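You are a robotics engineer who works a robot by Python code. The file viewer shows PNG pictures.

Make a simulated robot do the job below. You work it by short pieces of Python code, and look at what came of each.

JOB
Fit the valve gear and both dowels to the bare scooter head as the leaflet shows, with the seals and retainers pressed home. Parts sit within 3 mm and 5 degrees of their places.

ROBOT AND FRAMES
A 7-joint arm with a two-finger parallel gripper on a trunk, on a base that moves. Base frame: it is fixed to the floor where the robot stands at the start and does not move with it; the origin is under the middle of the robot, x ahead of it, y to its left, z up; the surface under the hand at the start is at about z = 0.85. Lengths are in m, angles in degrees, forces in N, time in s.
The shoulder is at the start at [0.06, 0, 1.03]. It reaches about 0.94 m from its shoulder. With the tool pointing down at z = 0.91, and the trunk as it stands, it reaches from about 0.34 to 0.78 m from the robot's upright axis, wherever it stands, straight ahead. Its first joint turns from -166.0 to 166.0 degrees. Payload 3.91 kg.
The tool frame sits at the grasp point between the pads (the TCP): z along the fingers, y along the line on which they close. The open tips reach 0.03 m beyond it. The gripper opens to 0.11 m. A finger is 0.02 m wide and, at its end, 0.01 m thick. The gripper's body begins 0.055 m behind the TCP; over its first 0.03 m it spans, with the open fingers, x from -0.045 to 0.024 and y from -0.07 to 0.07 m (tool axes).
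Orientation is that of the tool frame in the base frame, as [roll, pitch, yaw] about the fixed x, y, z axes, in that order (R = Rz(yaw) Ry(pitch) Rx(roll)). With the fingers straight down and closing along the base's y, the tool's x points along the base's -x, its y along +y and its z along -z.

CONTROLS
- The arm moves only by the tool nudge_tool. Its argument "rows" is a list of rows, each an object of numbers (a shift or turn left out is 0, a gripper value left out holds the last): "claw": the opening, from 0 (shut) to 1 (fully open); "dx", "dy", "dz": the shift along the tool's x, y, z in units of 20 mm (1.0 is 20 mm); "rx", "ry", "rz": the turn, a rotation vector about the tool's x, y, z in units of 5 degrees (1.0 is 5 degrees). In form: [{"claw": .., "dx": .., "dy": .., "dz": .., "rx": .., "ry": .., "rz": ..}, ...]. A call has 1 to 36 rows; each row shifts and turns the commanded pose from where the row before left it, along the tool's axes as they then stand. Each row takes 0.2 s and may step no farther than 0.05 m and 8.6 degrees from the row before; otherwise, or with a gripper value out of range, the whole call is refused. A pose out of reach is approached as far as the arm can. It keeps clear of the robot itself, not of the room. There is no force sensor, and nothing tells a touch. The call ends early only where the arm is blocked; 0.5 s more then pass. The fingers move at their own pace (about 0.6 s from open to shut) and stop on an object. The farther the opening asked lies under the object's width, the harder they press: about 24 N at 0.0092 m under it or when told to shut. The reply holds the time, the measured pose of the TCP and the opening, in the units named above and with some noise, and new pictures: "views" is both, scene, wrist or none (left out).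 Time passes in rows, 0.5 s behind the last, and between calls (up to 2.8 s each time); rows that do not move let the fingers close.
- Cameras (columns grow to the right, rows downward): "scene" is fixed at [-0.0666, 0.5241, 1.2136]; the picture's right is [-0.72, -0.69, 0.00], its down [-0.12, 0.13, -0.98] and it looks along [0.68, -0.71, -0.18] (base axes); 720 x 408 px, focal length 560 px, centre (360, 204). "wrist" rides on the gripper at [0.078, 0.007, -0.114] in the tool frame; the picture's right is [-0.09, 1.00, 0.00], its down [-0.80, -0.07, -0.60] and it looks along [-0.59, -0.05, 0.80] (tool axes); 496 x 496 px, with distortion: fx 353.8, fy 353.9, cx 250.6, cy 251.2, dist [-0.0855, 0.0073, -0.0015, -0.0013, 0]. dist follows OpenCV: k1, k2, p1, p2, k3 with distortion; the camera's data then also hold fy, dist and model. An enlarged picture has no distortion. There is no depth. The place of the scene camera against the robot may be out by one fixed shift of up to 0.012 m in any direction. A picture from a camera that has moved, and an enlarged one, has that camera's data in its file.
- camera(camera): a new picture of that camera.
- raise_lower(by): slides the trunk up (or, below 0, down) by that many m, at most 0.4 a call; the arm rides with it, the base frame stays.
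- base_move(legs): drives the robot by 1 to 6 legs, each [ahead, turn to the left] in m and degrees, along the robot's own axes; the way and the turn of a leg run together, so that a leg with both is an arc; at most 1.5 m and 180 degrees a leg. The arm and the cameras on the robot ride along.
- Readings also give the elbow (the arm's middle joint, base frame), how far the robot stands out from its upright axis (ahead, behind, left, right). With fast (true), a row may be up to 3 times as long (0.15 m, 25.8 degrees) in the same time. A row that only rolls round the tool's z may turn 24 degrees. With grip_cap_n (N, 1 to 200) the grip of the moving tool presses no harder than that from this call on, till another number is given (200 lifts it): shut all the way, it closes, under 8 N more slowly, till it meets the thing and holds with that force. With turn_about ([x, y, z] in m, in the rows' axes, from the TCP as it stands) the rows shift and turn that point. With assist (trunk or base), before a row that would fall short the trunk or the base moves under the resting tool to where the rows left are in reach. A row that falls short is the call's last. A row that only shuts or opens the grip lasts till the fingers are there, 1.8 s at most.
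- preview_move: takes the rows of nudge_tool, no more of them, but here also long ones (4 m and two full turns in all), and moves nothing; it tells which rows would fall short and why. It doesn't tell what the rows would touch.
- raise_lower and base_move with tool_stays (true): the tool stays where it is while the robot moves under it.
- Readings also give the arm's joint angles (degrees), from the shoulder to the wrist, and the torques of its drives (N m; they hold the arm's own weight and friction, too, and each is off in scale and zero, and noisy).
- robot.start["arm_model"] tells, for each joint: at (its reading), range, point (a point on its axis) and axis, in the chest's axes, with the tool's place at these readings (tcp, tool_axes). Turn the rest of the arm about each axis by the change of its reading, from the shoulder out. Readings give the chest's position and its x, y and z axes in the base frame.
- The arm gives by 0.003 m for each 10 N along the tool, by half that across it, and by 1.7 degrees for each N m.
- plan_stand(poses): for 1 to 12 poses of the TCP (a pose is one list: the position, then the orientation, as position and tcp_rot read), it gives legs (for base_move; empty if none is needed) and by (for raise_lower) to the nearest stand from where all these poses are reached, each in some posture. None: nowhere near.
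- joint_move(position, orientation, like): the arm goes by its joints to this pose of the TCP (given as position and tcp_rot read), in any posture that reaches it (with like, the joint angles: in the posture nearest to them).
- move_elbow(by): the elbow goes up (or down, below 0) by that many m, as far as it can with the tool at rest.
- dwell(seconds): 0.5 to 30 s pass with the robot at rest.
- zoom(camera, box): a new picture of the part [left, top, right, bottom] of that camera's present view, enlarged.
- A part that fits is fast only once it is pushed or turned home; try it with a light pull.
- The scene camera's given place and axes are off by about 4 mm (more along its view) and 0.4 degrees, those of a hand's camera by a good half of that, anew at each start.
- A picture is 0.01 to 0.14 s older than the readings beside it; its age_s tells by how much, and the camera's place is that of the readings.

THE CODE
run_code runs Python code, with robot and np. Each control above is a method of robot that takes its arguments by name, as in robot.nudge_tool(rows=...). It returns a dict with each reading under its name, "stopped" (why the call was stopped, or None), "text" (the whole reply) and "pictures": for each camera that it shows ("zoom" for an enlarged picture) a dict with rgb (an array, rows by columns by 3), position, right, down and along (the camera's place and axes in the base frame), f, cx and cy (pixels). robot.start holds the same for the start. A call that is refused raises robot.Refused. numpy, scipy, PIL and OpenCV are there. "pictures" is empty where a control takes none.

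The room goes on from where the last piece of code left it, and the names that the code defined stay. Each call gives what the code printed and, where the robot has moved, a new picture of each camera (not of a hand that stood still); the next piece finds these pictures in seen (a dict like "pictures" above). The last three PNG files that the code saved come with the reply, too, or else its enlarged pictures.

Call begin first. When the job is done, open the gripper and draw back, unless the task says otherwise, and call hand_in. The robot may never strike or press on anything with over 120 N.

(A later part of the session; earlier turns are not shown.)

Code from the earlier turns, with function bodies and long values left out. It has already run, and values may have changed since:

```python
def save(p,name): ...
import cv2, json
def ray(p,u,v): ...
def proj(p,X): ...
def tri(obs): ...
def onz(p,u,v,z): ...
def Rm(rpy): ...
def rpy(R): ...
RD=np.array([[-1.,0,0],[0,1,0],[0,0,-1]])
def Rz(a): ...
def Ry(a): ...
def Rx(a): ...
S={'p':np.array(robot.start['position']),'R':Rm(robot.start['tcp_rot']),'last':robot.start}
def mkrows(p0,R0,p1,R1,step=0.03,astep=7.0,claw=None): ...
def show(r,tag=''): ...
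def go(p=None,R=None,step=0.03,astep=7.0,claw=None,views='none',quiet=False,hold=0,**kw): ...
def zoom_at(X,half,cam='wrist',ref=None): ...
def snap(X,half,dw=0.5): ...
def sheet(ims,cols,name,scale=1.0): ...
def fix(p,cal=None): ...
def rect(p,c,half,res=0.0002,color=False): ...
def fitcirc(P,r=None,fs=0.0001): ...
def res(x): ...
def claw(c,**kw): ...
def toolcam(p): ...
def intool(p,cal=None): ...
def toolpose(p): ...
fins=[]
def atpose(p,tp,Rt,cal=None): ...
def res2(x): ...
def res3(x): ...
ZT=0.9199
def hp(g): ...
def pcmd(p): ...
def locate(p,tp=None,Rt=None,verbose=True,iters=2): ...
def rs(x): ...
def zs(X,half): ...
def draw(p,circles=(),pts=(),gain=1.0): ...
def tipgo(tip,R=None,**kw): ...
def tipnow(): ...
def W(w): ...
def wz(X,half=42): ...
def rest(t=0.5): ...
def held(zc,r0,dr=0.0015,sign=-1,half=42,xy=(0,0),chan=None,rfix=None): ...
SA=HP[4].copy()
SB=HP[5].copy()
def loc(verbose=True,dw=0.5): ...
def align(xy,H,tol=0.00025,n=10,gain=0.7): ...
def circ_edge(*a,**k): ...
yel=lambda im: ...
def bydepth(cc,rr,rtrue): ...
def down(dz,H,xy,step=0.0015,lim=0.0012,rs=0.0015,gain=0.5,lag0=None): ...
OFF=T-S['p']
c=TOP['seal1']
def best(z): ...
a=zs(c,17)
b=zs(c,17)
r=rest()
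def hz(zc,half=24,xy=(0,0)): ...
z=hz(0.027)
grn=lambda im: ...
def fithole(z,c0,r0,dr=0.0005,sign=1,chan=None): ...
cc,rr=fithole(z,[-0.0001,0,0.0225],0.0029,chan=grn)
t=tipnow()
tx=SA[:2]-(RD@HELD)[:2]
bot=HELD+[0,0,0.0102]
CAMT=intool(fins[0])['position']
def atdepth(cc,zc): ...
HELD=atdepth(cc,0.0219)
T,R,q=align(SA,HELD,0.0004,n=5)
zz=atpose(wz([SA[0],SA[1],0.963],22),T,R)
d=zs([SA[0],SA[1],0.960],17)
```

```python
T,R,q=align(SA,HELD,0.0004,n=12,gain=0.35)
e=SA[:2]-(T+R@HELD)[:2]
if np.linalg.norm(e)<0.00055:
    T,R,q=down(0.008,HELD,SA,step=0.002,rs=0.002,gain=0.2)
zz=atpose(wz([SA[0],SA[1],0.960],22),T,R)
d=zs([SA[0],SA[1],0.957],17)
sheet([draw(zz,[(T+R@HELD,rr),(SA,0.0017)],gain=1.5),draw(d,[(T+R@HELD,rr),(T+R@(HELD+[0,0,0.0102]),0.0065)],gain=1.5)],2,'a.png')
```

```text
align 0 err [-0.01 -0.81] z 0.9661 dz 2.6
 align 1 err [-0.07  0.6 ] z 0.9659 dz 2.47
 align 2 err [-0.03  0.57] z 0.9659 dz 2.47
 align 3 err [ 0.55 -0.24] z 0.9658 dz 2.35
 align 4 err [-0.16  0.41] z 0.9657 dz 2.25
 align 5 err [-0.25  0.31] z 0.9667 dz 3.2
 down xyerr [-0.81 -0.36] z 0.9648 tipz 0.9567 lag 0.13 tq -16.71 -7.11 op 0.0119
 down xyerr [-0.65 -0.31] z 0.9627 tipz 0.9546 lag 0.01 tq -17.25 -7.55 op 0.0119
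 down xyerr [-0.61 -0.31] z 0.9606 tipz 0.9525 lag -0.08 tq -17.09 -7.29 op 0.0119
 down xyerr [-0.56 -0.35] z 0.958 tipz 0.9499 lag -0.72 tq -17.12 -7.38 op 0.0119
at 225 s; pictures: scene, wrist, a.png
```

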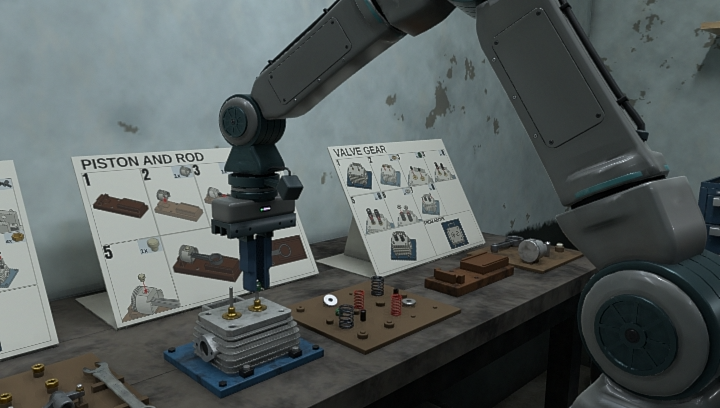

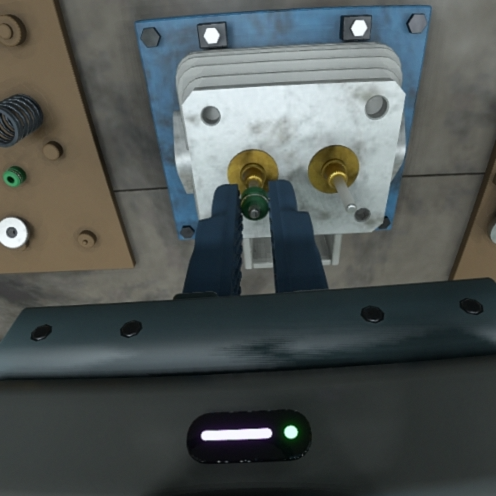

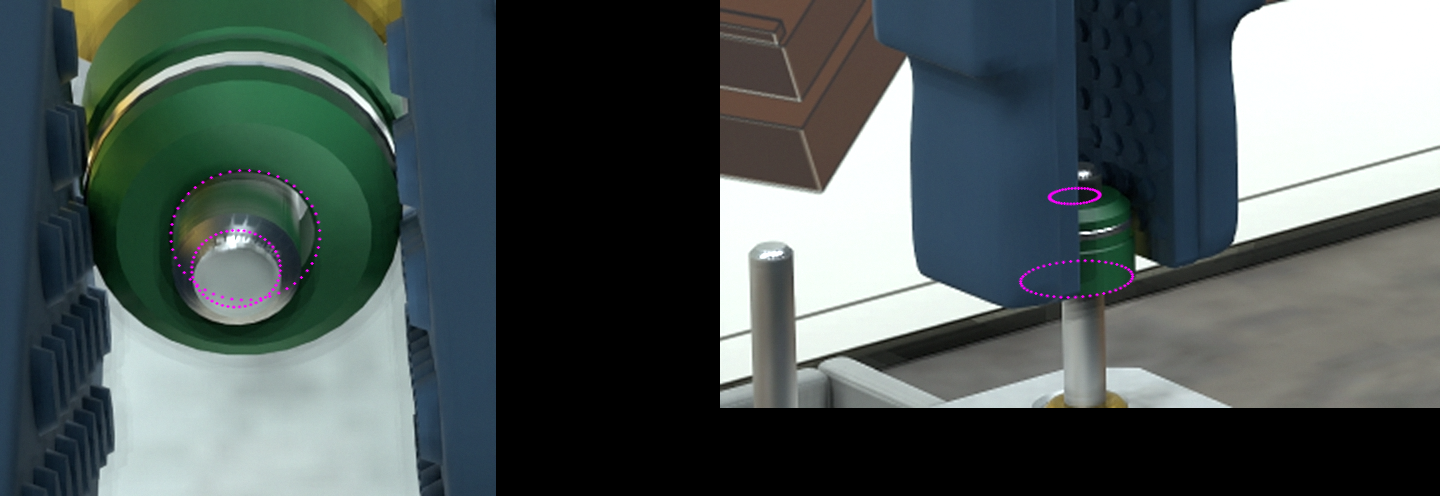

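```python
TA=SA+[0.0002,0,0]
T,R,q=down(0.0135,HELD,TA,step=0.003,rs=0.003,gain=0.25,lim=0.0018)
T,R,q=down(0.008,HELD,TA,step=0.0016,rs=0.002,gain=0.2,lim=0.002)
zz=atpose(wz([SA[0],SA[1],0.935],26),T,R)
d=zs([SA[0],SA[1],0.932],17)
sheet([draw(zz,[(T+R@HELD,rr)],gain=1.5),draw(d,[(T+R@HELD,rr),(T+R@(HELD+[0,0,0.0102]),0.0065)],gain=1.5)],2,'a.png')
```

```text
down xyerr [-0.34 -0.34] z 0.9555 tipz 0.9474 lag 0.29 tq -17.24 -7.19 op 0.0119
 down xyerr [-0.28 -0.39] z 0.9531 tipz 0.945 lag 0.5 tq -17.13 -6.87 op 0.0119
 down xyerr [0.25 0.15] z 0.9509 tipz 0.9428 lag 1.06 tq -16.83 -7.03 op 0.0119
 down xyerr [-0.33  0.43] z 0.9478 tipz 0.9397 lag 0.66 tq -17.5 -7.71 op 0.0119
 down xyerr [-0.35  0.32] z 0.9455 tipz 0.9374 lag 1.07 tq -17.33 -7.02 op 0.0119
 down xyerr [-0.38  0.17] z 0.9433 tipz 0.9352 lag -0.6 tq -17.66 -7.17 op 0.0118
 down xyerr [-0.25 -0.17] z 0.9418 tipz 0.9337 lag -0.46 tq -17.43 -7.1 op 0.0119
 down xyerr [-0.25 -0.23] z 0.9407 tipz 0.9326 lag 0.01 tq -17.73 -7.11 op 0.0119
 down xyerr [0.2  0.26] z 0.9386 tipz 0.9305 lag -0.54 tq -17.18 -6.75 op 0.0119
 down xyerr [-0.12  0.04] z 0.9375 tipz 0.9294 lag -0.02 tq -16.75 -6.29 op 0.0119
at 235 s; pictures: scene, wrist, a.png
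```

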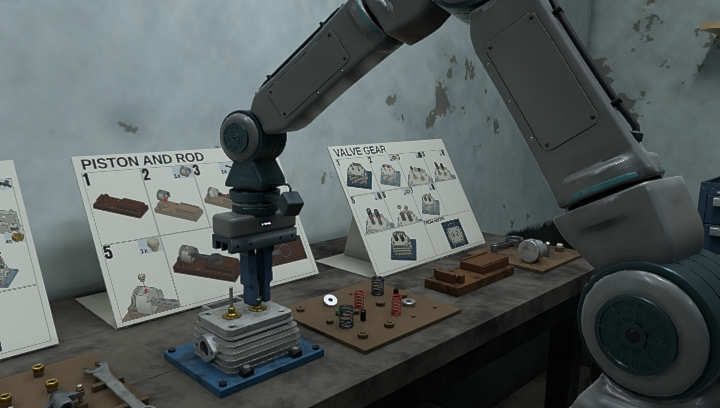

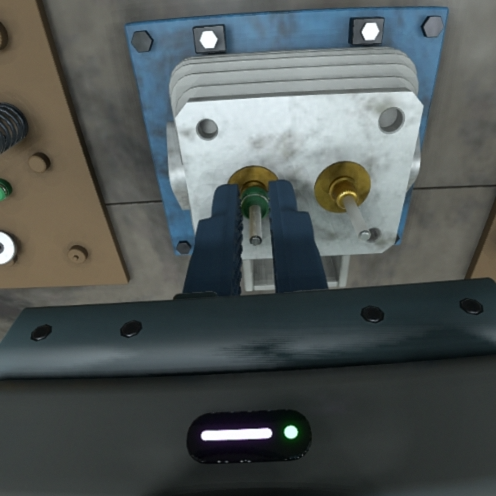

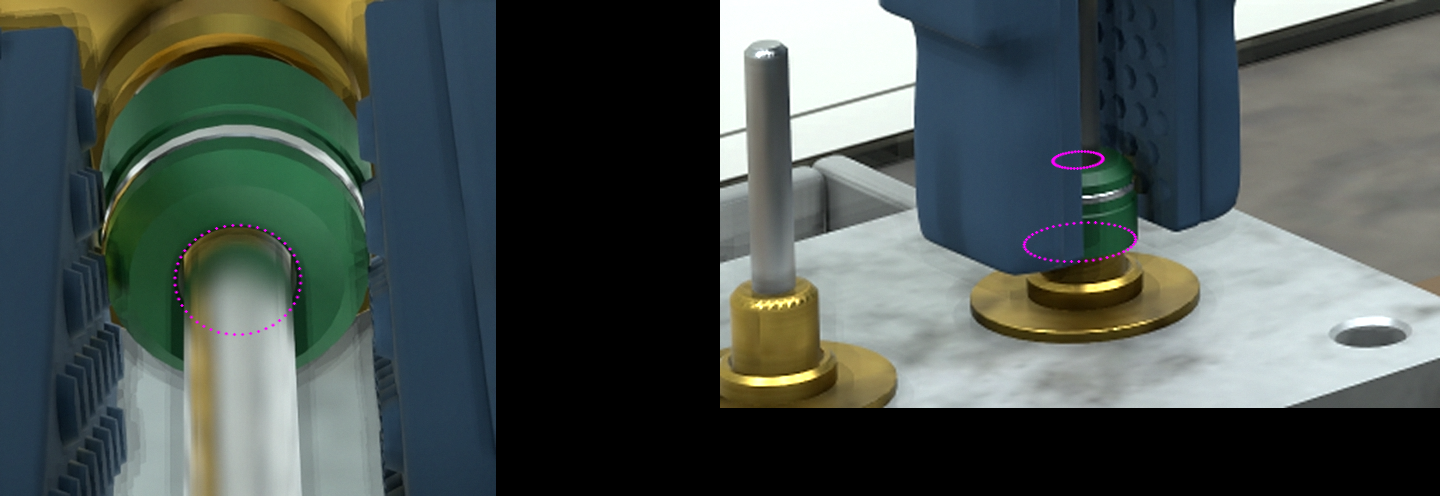

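```python
T,R,q=down(0.010,HELD,TA,step=0.001,rs=0.002,gain=0.0,lim=0.0075)
zz=atpose(wz([SA[0],SA[1],0.935],26),T,R)
d=zs([SA[0],SA[1],0.932],17)
sheet([draw(zz,[(T+R@HELD,rr)],gain=1.5),draw(d,[(T+R@HELD,rr),(T+R@(HELD+[0,0,0.0102]),0.0065)],gain=1.5)],2,'a.png')
```

```text
down xyerr [-0.29  0.05] z 0.9374 tipz 0.9293 lag 0.91 tq -15.3 -4.6 op 0.0118
 down xyerr [-0.36  0.02] z 0.9374 tipz 0.9293 lag 1.87 tq -13.71 -4.25 op 0.0118
 down xyerr [-0.4  -0.01] z 0.9373 tipz 0.9292 lag 2.85 tq -12.33 -3.71 op 0.0119
 down xyerr [-0.39  0.07] z 0.9372 tipz 0.9291 lag 3.75 tq -13.09 -3.41 op 0.012
 down xyerr [-0.37  0.04] z 0.9372 tipz 0.9291 lag 4.75 tq -11.4 -3.15 op 0.012
 down xyerr [-0.27  0.06] z 0.9372 tipz 0.9291 lag 5.67 tq -10.89 -2.18 op 0.012
 down xyerr [-0.27  0.07] z 0.9371 tipz 0.929 lag 6.59 tq -9.66 -1.8 op 0.012
 down xyerr [-0.25  0.09] z 0.937 tipz 0.9289 lag 7.47 tq -8.42 -2.08 op 0.012
 down xyerr [-0.29  0.08] z 0.9367 tipz 0.9286 lag 8.23 tq -8.19 -1.98 op 0.0121
 contact
at 243 s; pictures: scene, wrist, a.png
```

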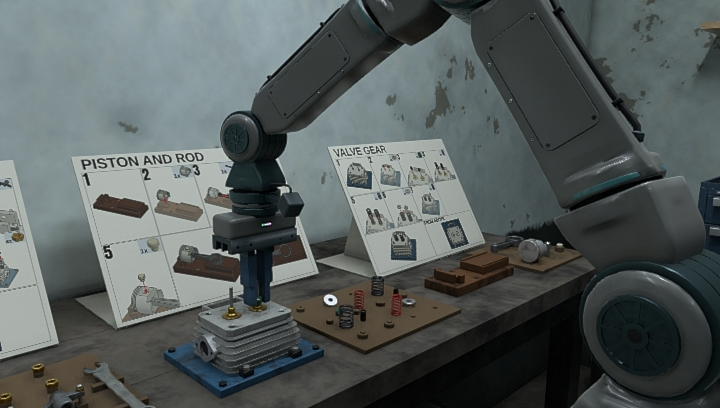

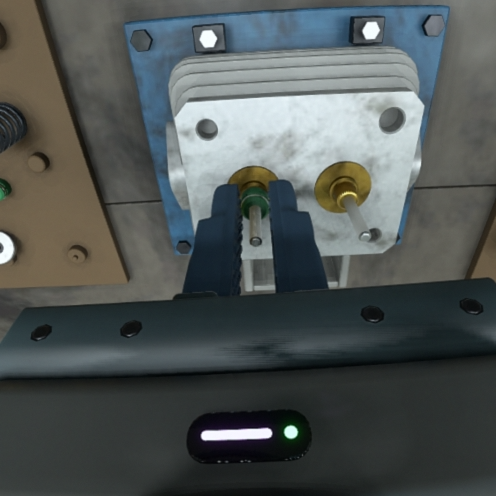

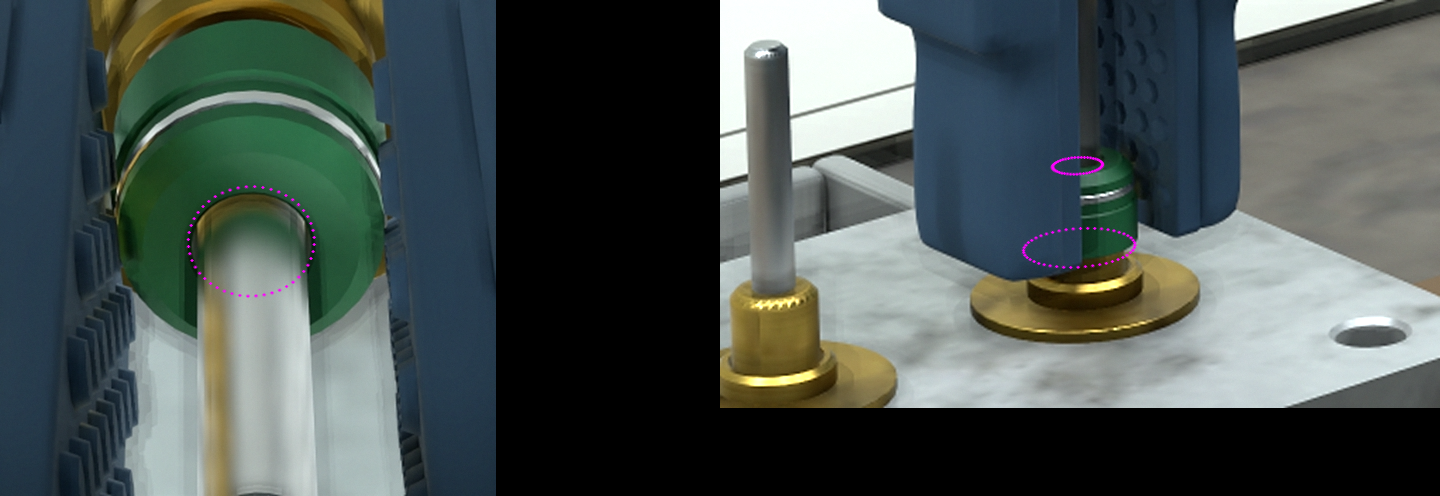

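```python
lag_free=0.003
go(S['p']+[0,0,0.008],step=0.002,quiet=True)
for i in range(4):
    T,R,q=loc(False);print('z',(T+R@HELD)[2].round(4),'lag',((T-S['p'])[2]-lag_free).round(4),S['last']['joint torques'])
    if i<3: go(S['p']+[0,0,0.001],quiet=True)
d=zs([SA[0],SA[1]+0.02,0.932],17)
sheet([draw(d,[([SB[0],SB[1],0.933],0.004),([SB[0],SB[1],ZT],0.0135),(T+R@(HELD+[0,0,0.0102]),0.0065)],gain=1.5)],1,'a.png',2)
```

```text
z 0.9366 lag 0.0006 [-1.15, -15.95, 1.98, -5.72, 0.37, 0.28, 0.01]
z 0.9366 lag -0.0003 [-0.85, -17.27, 1.89, -5.26, 0.28, 0.56, -0.05]
z 0.9366 lag -0.0014 [-0.45, -18.11, 1.99, -6.03, 0.17, 0.76, -0.05]
z 0.9366 lag -0.0023 [-0.15, -18.93, 1.37, -7.16, -0.14, 0.64, 0.01]
at 246 s; pictures: scene, wrist, a.png
```

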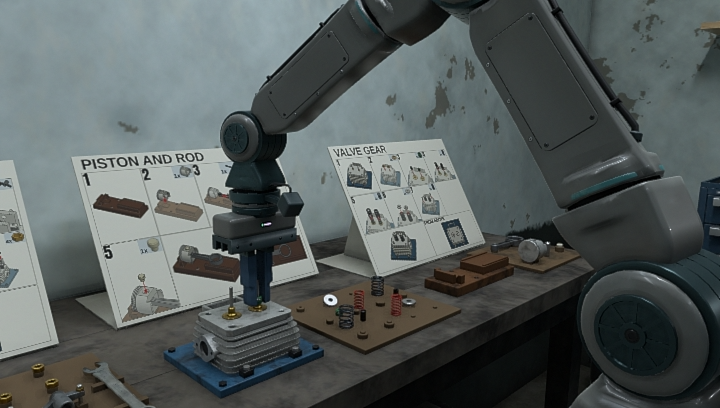

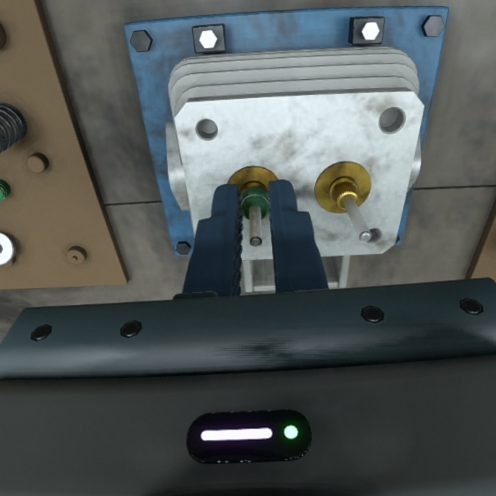

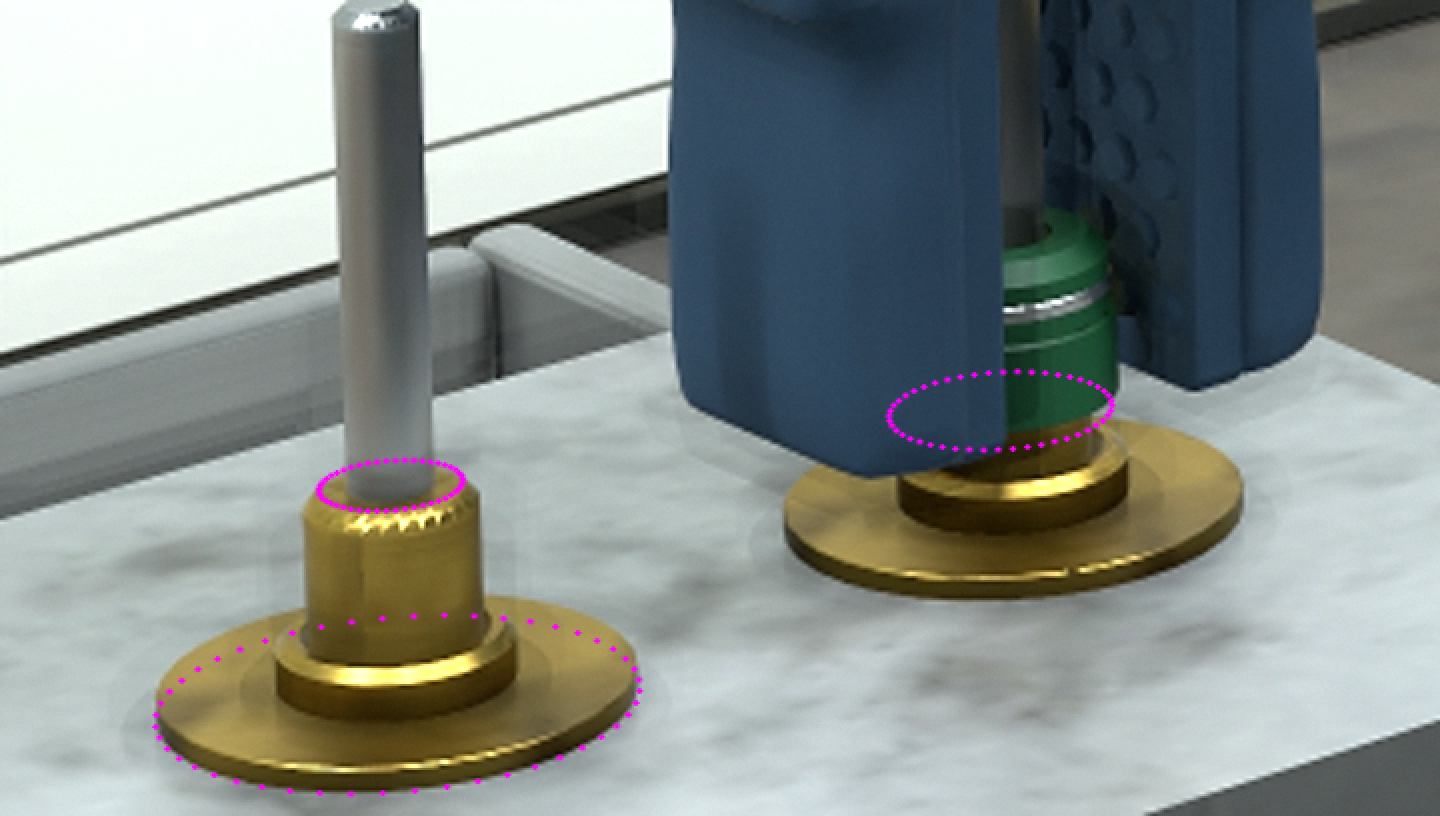

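```python
go(S['p']+[0,0,0.0015],quiet=True)
T,R,q=loc(False);print('z',(T+R@HELD)[2].round(4),'lag',((T-S['p'])[2]-lag_free).round(4),S['last']['joint torques'])
go(S['p']-[0,0,0.004],step=0.002,quiet=True);rest()
claw(W(0.020));T,R,q=loc()
a=zs([SA[0],SA[1],0.932],17)
go(S['p']+[0,0,0.013],step=0.004,quiet=True)
T,R,q=align(TA,np.array([0,0,0.03]),0.0005,n=6,gain=0.4)
r=claw(W(0.0075),grip_cap_n=10);show(rest())
T,R,q=loc()
zz=atpose(wz([SA[0],SA[1],0.94],30),T,R)
b=zs([SA[0],SA[1],0.932],17)
sheet([draw(a,gain=1.5),draw(b,gain=1.5),draw(zz,gain=1.5)],2,'a.png')
```

```text
z 0.9398 lag -0.0006 [-0.81, -16.93, 1.72, -6.79, 0.17, 0.15, -0.01]
loc n 30 med 0.048 true [0.5643 0.0664 0.958 ] true-cmd [0.08 1.11 2.65] rot [ 0.03 -0.03  0.28]
 align 0 err [ 0.12 -0.1 ] z 0.9421 dz 3.69
 t 252.8 pos [0.5625, 0.0665, 0.9714] rot [179.8, 0.1, -179.6] open 0.0102 err_mm [-1.7  1.2  3. ] stopped None
loc n 35 med 0.033 true [0.564  0.0665 0.9716] true-cmd [-0.2   1.21  3.2 ] rot [-0.01  0.05  0.28]
at 253 s; pictures: scene, wrist, a.png
```

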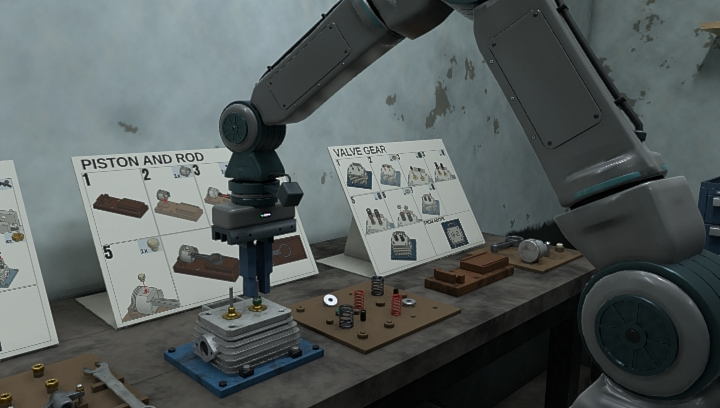

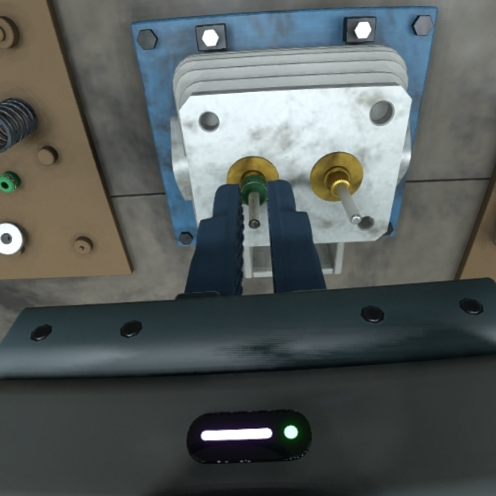

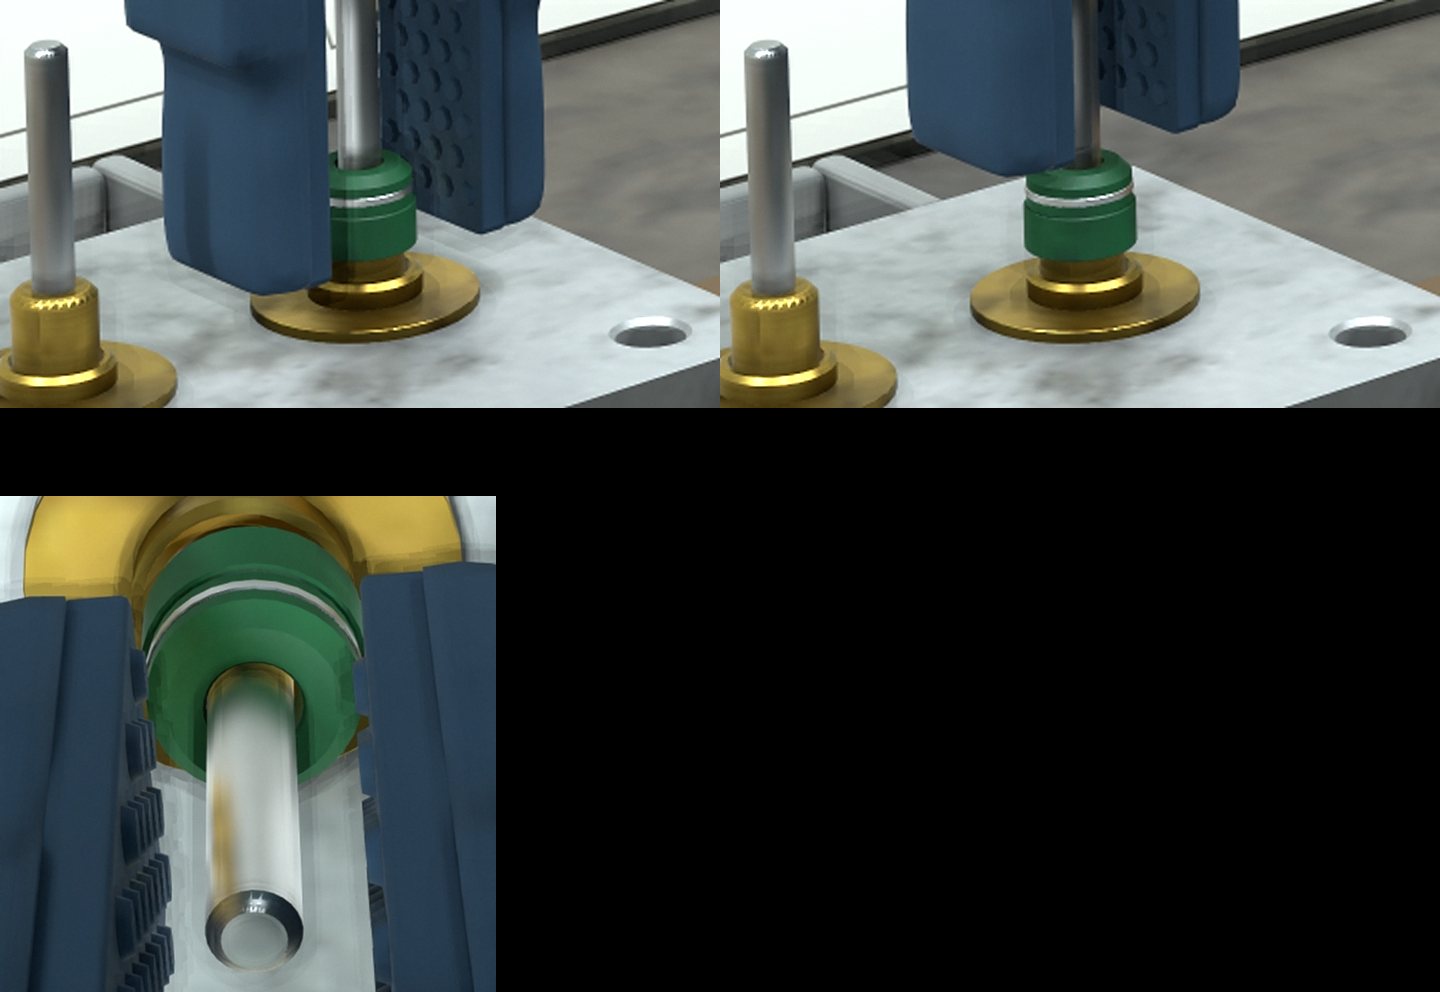

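```python
r=claw(W(0.0065),grip_cap_n=200);show(rest())
TIP=np.array([0,0,0.03])
T,R,q=loc();lf=(T-S['p'])[2]
T,R,q=down(0.020,TIP,TA,step=0.0012,rs=0.002,gain=0.0,lim=0.0135,lag0=lf)
zz=atpose(wz([SA[0],SA[1],0.94],30),T,R)
b=zs([SA[0],SA[1],0.932],17)
sheet([draw(b,gain=1.5),draw(zz,gain=1.5)],2,'a.png')
```

```text
t 254.2 pos [0.5623, 0.0663, 0.9718] rot [179.9, 0.1, -179.6] open 0.0063 err_mm [-1.9  1.   3.4] stopped None
loc n 36 med 0.029 true [0.5639 0.0664 0.9724] true-cmd [-0.36  1.18  3.99] rot [0.02 0.05 0.33]
 down xyerr [0.67 0.25] z 0.9402 tipz 0.9402 lag -0.99 tq -17.54 -7.1 op 0.0063
 down xyerr [0.61 0.14] z 0.9391 tipz 0.9391 lag -0.94 tq -17.22 -7.13 op 0.0063
 down xyerr [0.56 0.07] z 0.938 tipz 0.938 lag -0.87 tq -17.51 -6.96 op 0.0063
 down xyerr [0.41 0.19] z 0.9379 tipz 0.9379 lag 0.19 tq -16.11 -6.19 op 0.0063
 down xyerr [0.4  0.19] z 0.9379 tipz 0.9379 lag 1.36 tq -14.98 -5.73 op 0.0063
 down xyerr [0.43 0.2 ] z 0.9378 tipz 0.9378 lag 2.53 tq -13.95 -5.18 op 0.0063
 down xyerr [0.4 0.2] z 0.9378 tipz 0.9378 lag 3.69 tq -12.92 -4.81 op 0.0063
 down xyerr [0.39 0.19] z 0.9378 tipz 0.9378 lag 4.82 tq -10.81 -3.53 op 0.0063
 down xyerr [0.39 0.17] z 0.9378 tipz 0.9378 lag 6.02 tq -10.96 -3.59 op 0.0063
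 down xyerr [0.37 0.19] z 0.9378 tipz 0.9378 lag 7.14 tq -8.7 -2.26 op 0.0063
 down xyerr [0.36 0.18] z 0.9377 tipz 0.9377 lag 8.27 tq -7.69 -1.62 op 0.0063
 down xyerr [0.38 0.17] z 0.9377 tipz 0.9377 lag 9.43 tq -6.73 -1.15 op 0.0063
 down xyerr [0.37 0.18] z 0.9377 tipz 0.9377 lag 10.59 tq -5.73 -0.81 op 0.0063
 down xyerr [0.39 0.18] z 0.9376 tipz 0.9376 lag 11.75 tq -4.64 0.06 op 0.0063
 down xyerr [0.4  0.15] z 0.9377 tipz 0.9377 lag 12.94 tq -2.66 0.97 op 0.0063
 down xyerr [0.37 0.19] z 0.9376 tipz 0.9376 lag 14.06 tq -1.31 1.65 op 0.0063
 contact
at 269 s; pictures: scene, wrist, a.png
```

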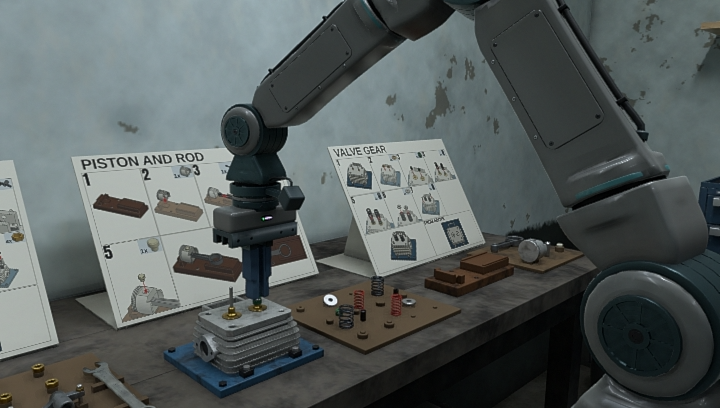

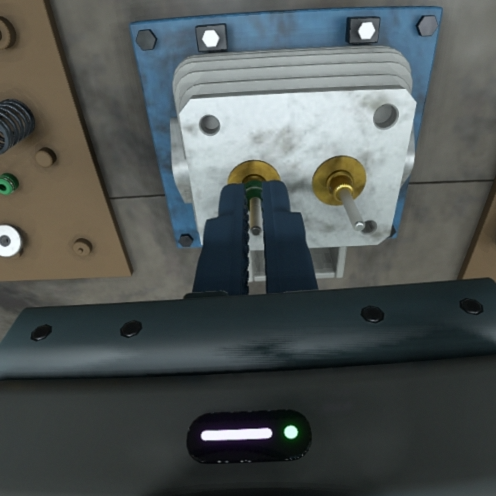

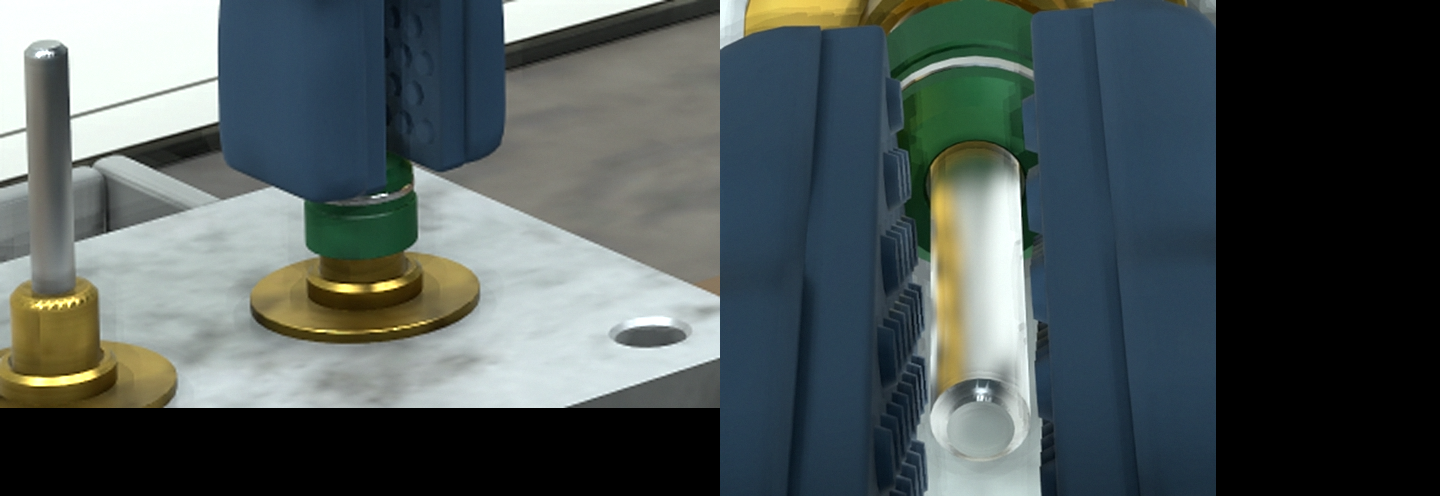

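```python
go(S['p']+[0,0,0.018],step=0.003,quiet=True);rest()
claw(W(0.020));T,R,q=loc()
a=zs([SA[0],SA[1],0.932],17)
def pulltest(xy,ztip,wopen,n=4,dz=0.0015,look=None,cap=200):
    T,R,q=loc(False);e=np.array([xy[0],xy[1],ztip])-(T+R@TIP)
    go(S['p']+e,step=0.003,quiet=True);rest()
    claw(0.0,grip_cap_n=cap);T,R,q=loc(False);l0=(T-S['p'])[2];z0=T[2];print('grip',S['last']['opening'],'tipz',(T+R@TIP)[2].round(4),S['last']['joint torques'])
    ims=[zs(look,17)];k=0
    for i in range(n):
        go(S['p']+[0,0,dz],quiet=True);k+=1;T,R,q=loc(False);print(' rise',round((T[2]-z0)*1000,2),'lag',round(((T-S['p'])[2]-l0)*1000,2),S['last']['joint torques'])
        if T[2]-z0>0.0012: break
    ims.append(zs(look,17))
    go(S['p']-[0,0,k*dz],step=0.002,quiet=True);rest()
    claw(W(wopen));rest();ims.append(zs(look,17))
    return ims
ims=pulltest(TA,0.9295,0.020,look=[SA[0],SA[1],0.932])
sheet([draw(i,gain=1.5) for i in [a]+ims],2,'a.png')
```

```text
loc n 32 med 0.034 true [0.5635 0.0662 0.9708] true-cmd [-0.68  0.94  3.22] rot [-0.02  0.04  0.27]
grip 0.0122 tipz 0.9282 [-0.23, -17.22, 1.15, -7.14, -0.16, 0.07, 0.05]
 rise 0.1 lag -1.4 [0.57, -19.91, 0.84, -9.16, -0.39, -0.34, -0.04]
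 rise 3.85 lag 0.85 [-0.2, -17.09, 1.35, -7.01, -0.14, -0.09, 0.0]
at 280 s; pictures: scene, wrist, a.png
```

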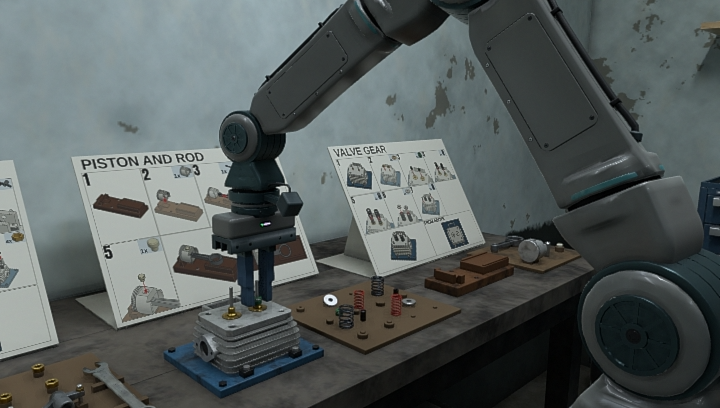

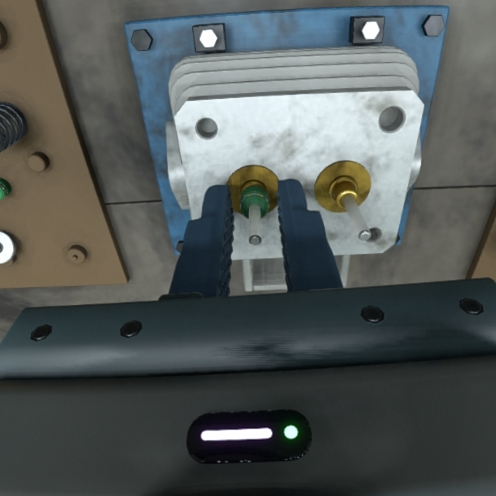

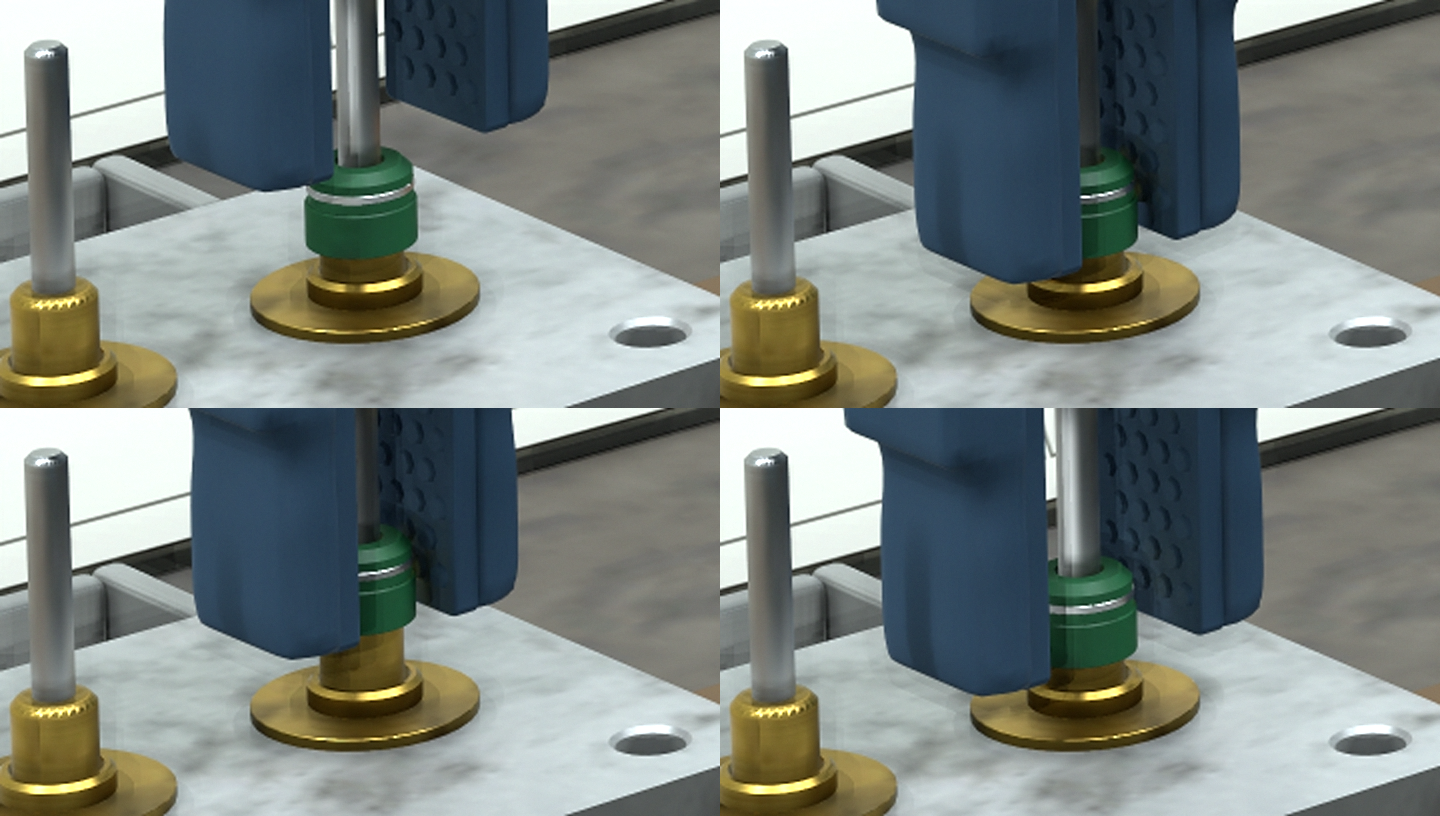

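```python
LOOK=[SA[0],SA[1],0.932]
ims2=pulltest(TA,0.9290,0.020,n=5,dz=0.00075,look=LOOK)
def shift(a,b,box,sr=50):
    x0,y0,x1,y1=box;A=a['rgb'].astype(np.float32)[y0:y1,x0:x1];B=b['rgb'].astype(np.float32)[y0-sr:y1+6,x0-6:x1+6]
    c=cv2.matchTemplate(B,A,cv2.TM_CCOEFF_NORMED);i,j=np.unravel_index(c.argmax(),c.shape)
    di=(c[i-1,j]-c[i+1,j])/(2*(c[i-1,j]-2*c[i,j]+c[i+1,j])) if 0<i<c.shape[0]-1 else 0
    return round(float(i+di-sr),2),int(j-6),round(float(c.max()),2)
for n,i in [('after top press',a),('gripped',ims[0]),('pulled',ims[1]),('released',ims[2]),('gripped2',ims2[0]),('pulled2',ims2[1]),('released2',ims2[2])]:
    print(n,shift(a,i,(372,178,408,216)))
```

```text
grip 0.0126 tipz 0.9285 [-0.34, -20.48, 1.78, -8.46, -0.05, -0.19, -0.01]
 rise 3.08 lag 2.33 [-0.43, -17.11, 1.31, -7.08, -0.04, -0.04, 0.02]
after top press (-0.0, 0, 1.0)
gripped (-0.04, -1, 0.94)
pulled (-31.96, 1, 0.91)
released (2.03, -3, 0.96)
gripped2 (-1.99, 4, 0.89)
pulled2 (-26.08, 1, 0.88)
released2 (2.04, -3, 0.96)
at 287 s; pictures: scene, wrist, 938_zoom.png, 939_zoom.png, 944_zoom.png
```

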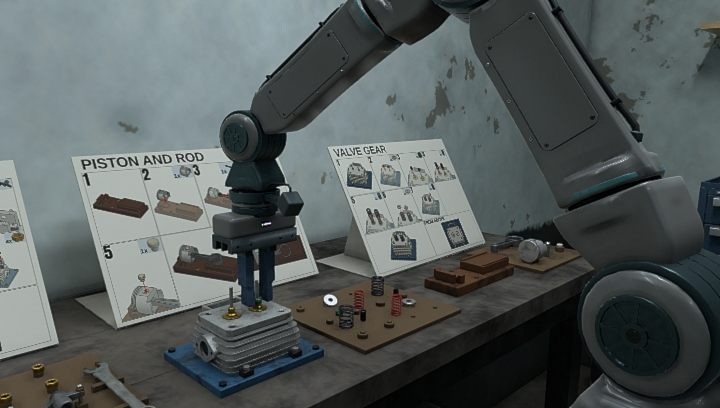

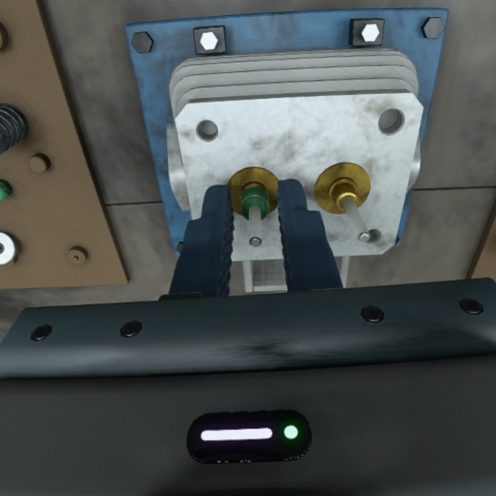

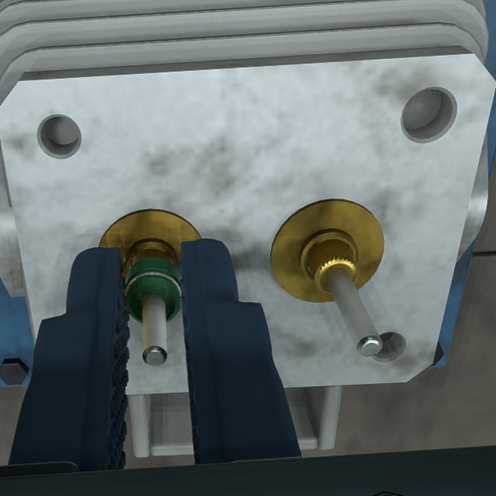

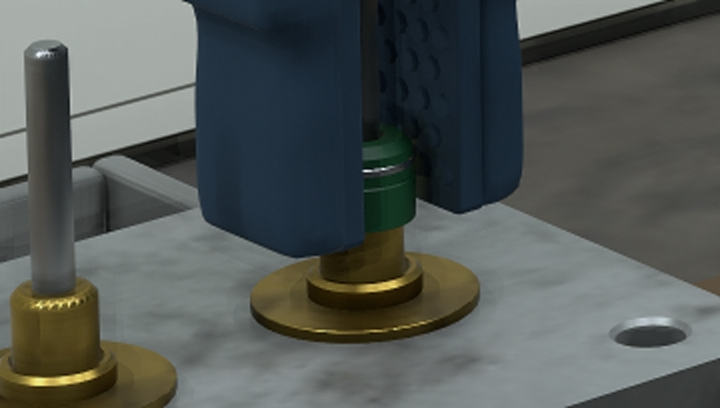

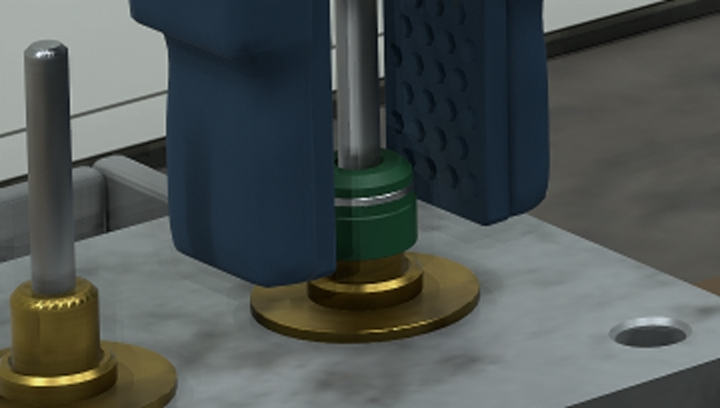

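```python
def st(tag,img=True):
    T,R,q=loc(False);i=zs(LOOK,17) if img else None
    print(tag,'tip',(T+R@TIP).round(4),'true-cmd',((T-S['p'])*1000).round(2),'tq',S['last']['joint torques'][:4],'op',S['last']['opening'],shift(a,i,(372,178,408,216)) if img else '')
    return T,R,i
st('open')
go(S['p']+[0,0,0.002],quiet=True);st('up2')
go(S['p']-[0,0,0.002],quiet=True);st('dn2')
claw(0.0,grip_cap_n=5);rest(1.0);st('grip5')
for i in range(4):
    go(S['p']+[0,0,0.0007],quiet=True);st('pull')
```

```text
open tip [0.5637 0.0661 0.9292] true-cmd [0.1  1.05 2.54] tq [-0.45, -17.51, 1.56, -7.2] op 0.0201 (2.04, -3, 0.96)
up2 tip [0.5624 0.0662 0.931 ] true-cmd [-1.21  1.18  2.38] tq [-0.43, -17.16, 1.25, -7.16] op 0.0201 (2.03, -3, 0.96)
dn2 tip [0.5631 0.0658 0.9296] true-cmd [-0.48  0.7   2.91] tq [-0.43, -17.47, 1.37, -7.0] op 0.0201 (2.03, -3, 0.96)
grip5 tip [0.5632 0.0659 0.9294] true-cmd [-0.34  0.88  2.73] tq [-0.37, -17.32, 1.15, -6.75] op 0.0126 (1.89, -3, 0.92)
pull tip [0.5633 0.066  0.9303] true-cmd [-0.29  0.98  2.96] tq [-0.36, -17.39, 1.36, -6.99] op 0.0126 (-6.07, -2, 0.93)
pull tip [0.5633 0.0661 0.9312] true-cmd [-0.2   1.07  3.16] tq [-0.34, -17.26, 1.19, -6.92] op 0.0126 (-13.97, -1, 0.93)
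pull tip [0.5633 0.0661 0.9312] true-cmd [-0.26  1.07  2.45] tq [-0.21, -17.66, 1.44, -7.12] op 0.0126 (-14.01, 1, 0.89)
pull tip [0.5633 0.0662 0.9321] true-cmd [-0.21  1.12  2.66] tq [-0.38, -17.29, 1.26, -7.06] op 0.0126 (-20.17, -6, 0.87)
at 296 s; pictures: scene, wrist, 980_zoom.png, 984_zoom.png, 985_zoom.png
```

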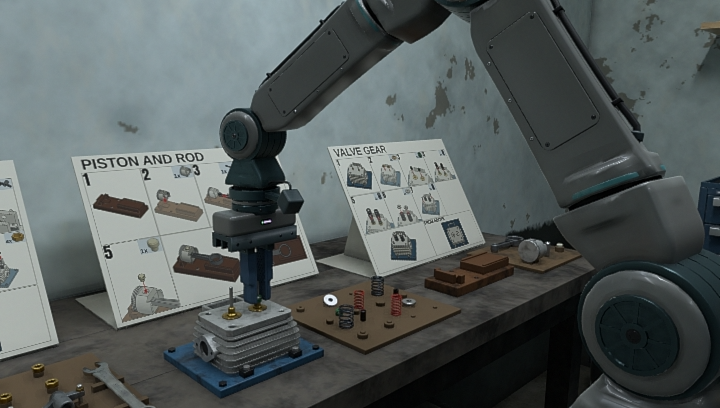

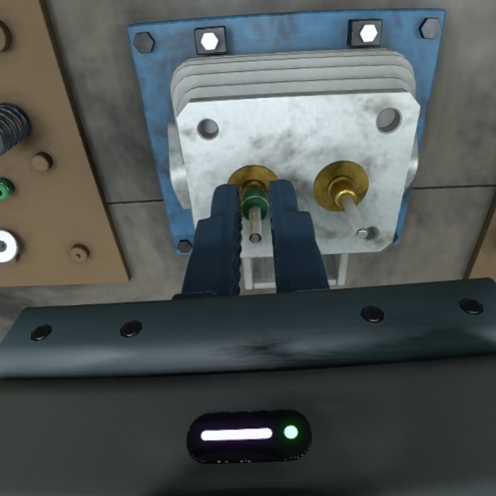

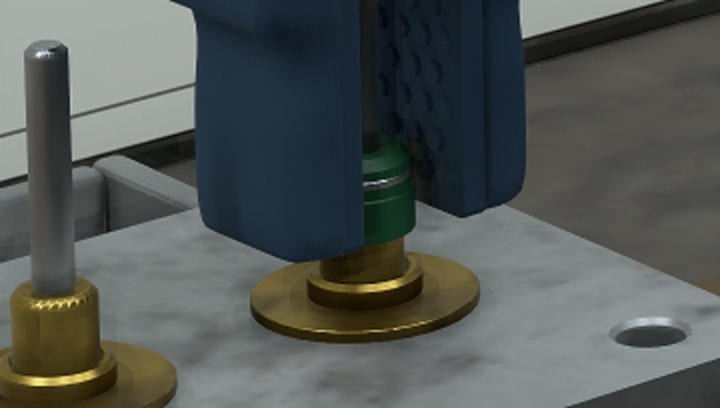

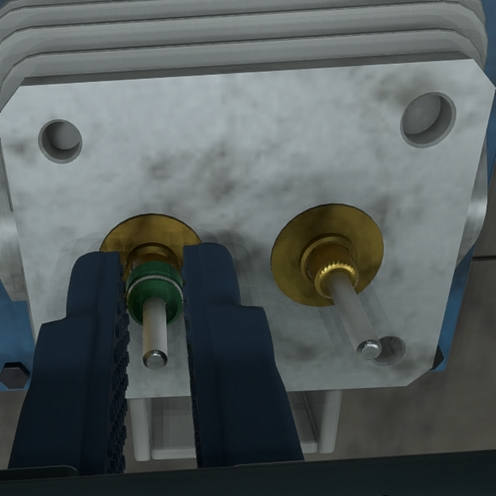

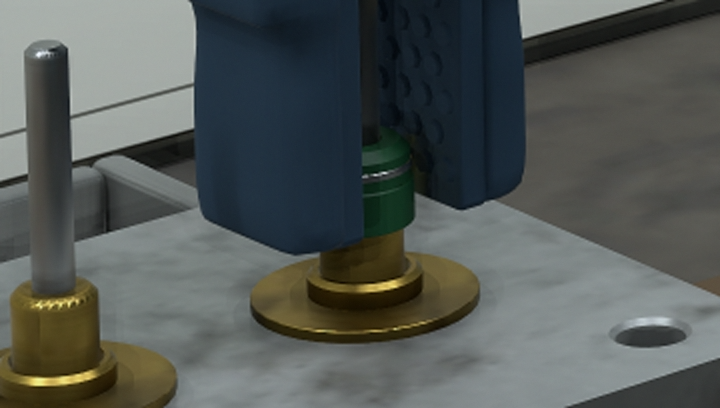

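```python
go(S['p']-[0,0,0.0028],step=0.002,quiet=True);rest()
claw(W(0.020),grip_cap_n=200);st('open')
def toppress(xy,zstart,wgap,travel,lim,step=0.003):
    T,R,q=loc(False);go(S['p']+np.array([xy[0],xy[1],zstart])-(T+R@TIP),step=0.004,quiet=True)
    align(xy,TIP,0.0005,n=6,gain=0.4)
    claw(W(wgap),grip_cap_n=200);rest()
    T,R,q=loc(False);p0=S['p'].copy()
    T,R,q=down(travel,TIP,xy,step=step,rs=0.0015,gain=0.0,lim=lim)
    rest(0.5)
    go(p0,step=0.003,quiet=True)
toppress(TA,0.9415,0.0065,0.0185,0.0135)
claw(W(0.020));st('pressed')
T,R,q=loc(False);go(S['p']+np.array([TA[0],TA[1],0.9295])-(T+R@TIP),step=0.003,quiet=True)
align(TA,TIP,0.0004,n=6,gain=0.4);st('around')
claw(0.0,grip_cap_n=5);rest(1.0);st('grip5')
for i in range(2):
    go(S['p']+[0,0,0.0007],quiet=True);st('pull')
go(S['p']-[0,0,0.0014],quiet=True);rest()
claw(W(0.020),grip_cap_n=200);T,R,i=st('open');sheet([draw(i,gain=1.5)],1,'a.png')
```

```text
open tip [0.5634 0.0663 0.9296] true-cmd [-0.12  1.24  2.93] tq [-0.44, -17.57, 1.24, -6.88] op 0.0198 (1.93, -3, 0.95)
 align 0 err [ 0.36 -0.53] z 0.9411 dz 2.51
 align 1 err [1.   0.08] z 0.9408 dz 2.24
 align 2 err [1.01 0.06] z 0.9409 dz 2.27
 align 3 err [0.28 0.72] z 0.9408 dz 2.23
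 align 4 err [-0.03  0.44] z 0.9412 dz 2.57
 down xyerr [-0.24  0.23] z 0.9386 tipz 0.9386 lag 0.3 tq -17.47 -7.12 op 0.0074
 down xyerr [-0.18  0.13] z 0.9379 tipz 0.9379 lag 2.19 tq -16.0 -6.43 op 0.0074
 down xyerr [-0.21  0.15] z 0.9378 tipz 0.9378 lag 4.77 tq -12.92 -4.74 op 0.0074
 down xyerr [-0.23  0.16] z 0.9377 tipz 0.9377 lag 7.3 tq -9.88 -2.88 op 0.0074
 down xyerr [-0.24  0.15] z 0.9377 tipz 0.9377 lag 9.94 tq -7.66 -1.87 op 0.0074
 down xyerr [-0.26  0.16] z 0.9377 tipz 0.9377 lag 12.6 tq -4.43 -0.81 op 0.0074
 down xyerr [-0.21  0.17] z 0.9378 tipz 0.9378 lag 15.27 tq -2.52 1.0 op 0.0074
 contact
pressed tip [0.5642 0.066  0.9421] true-cmd [-0.79  1.06  3.47] tq [-0.35, -16.86, 1.23, -7.24] op 0.0204 (-0.06, 0, 0.99)
 align 0 err [-0.7   0.42] z 0.9292 dz 3.04
 align 1 err [-0.08 -0.38] z 0.9292 dz 3.03
around tip [0.5639 0.0664 0.9292] true-cmd [-0.5   1.24  3.01] tq [-0.4, -17.46, 1.2, -7.06] op 0.0204 (-0.04, 0, 0.98)
grip5 tip [0.564 0.066 0.929] true-cmd [-0.39  0.82  2.87] tq [-0.32, -17.66, 1.47, -6.9] op 0.0129 (-0.08, 0, 0.96)
pull tip [0.564  0.066  0.9291] true-cmd [-0.39  0.84  2.22] tq [-0.51, -18.9, 1.69, -7.98] op 0.0129 (0.0, -1, 0.96)
pull tip [0.5641 0.066  0.93  ] true-cmd [-0.28  0.85  2.4 ] tq [-0.41, -19.22, 1.44, -8.03] op 0.0129 (-0.01, -1, 0.95)
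open tip [0.5635 0.0652 0.9284] true-cmd [-0.91  0.02  2.24] tq [-0.34, -17.6, 1.09, -6.86] op 0.0199 (-0.01, 0, 0.98)
at 327 s; pictures: scene, wrist, a.png
```

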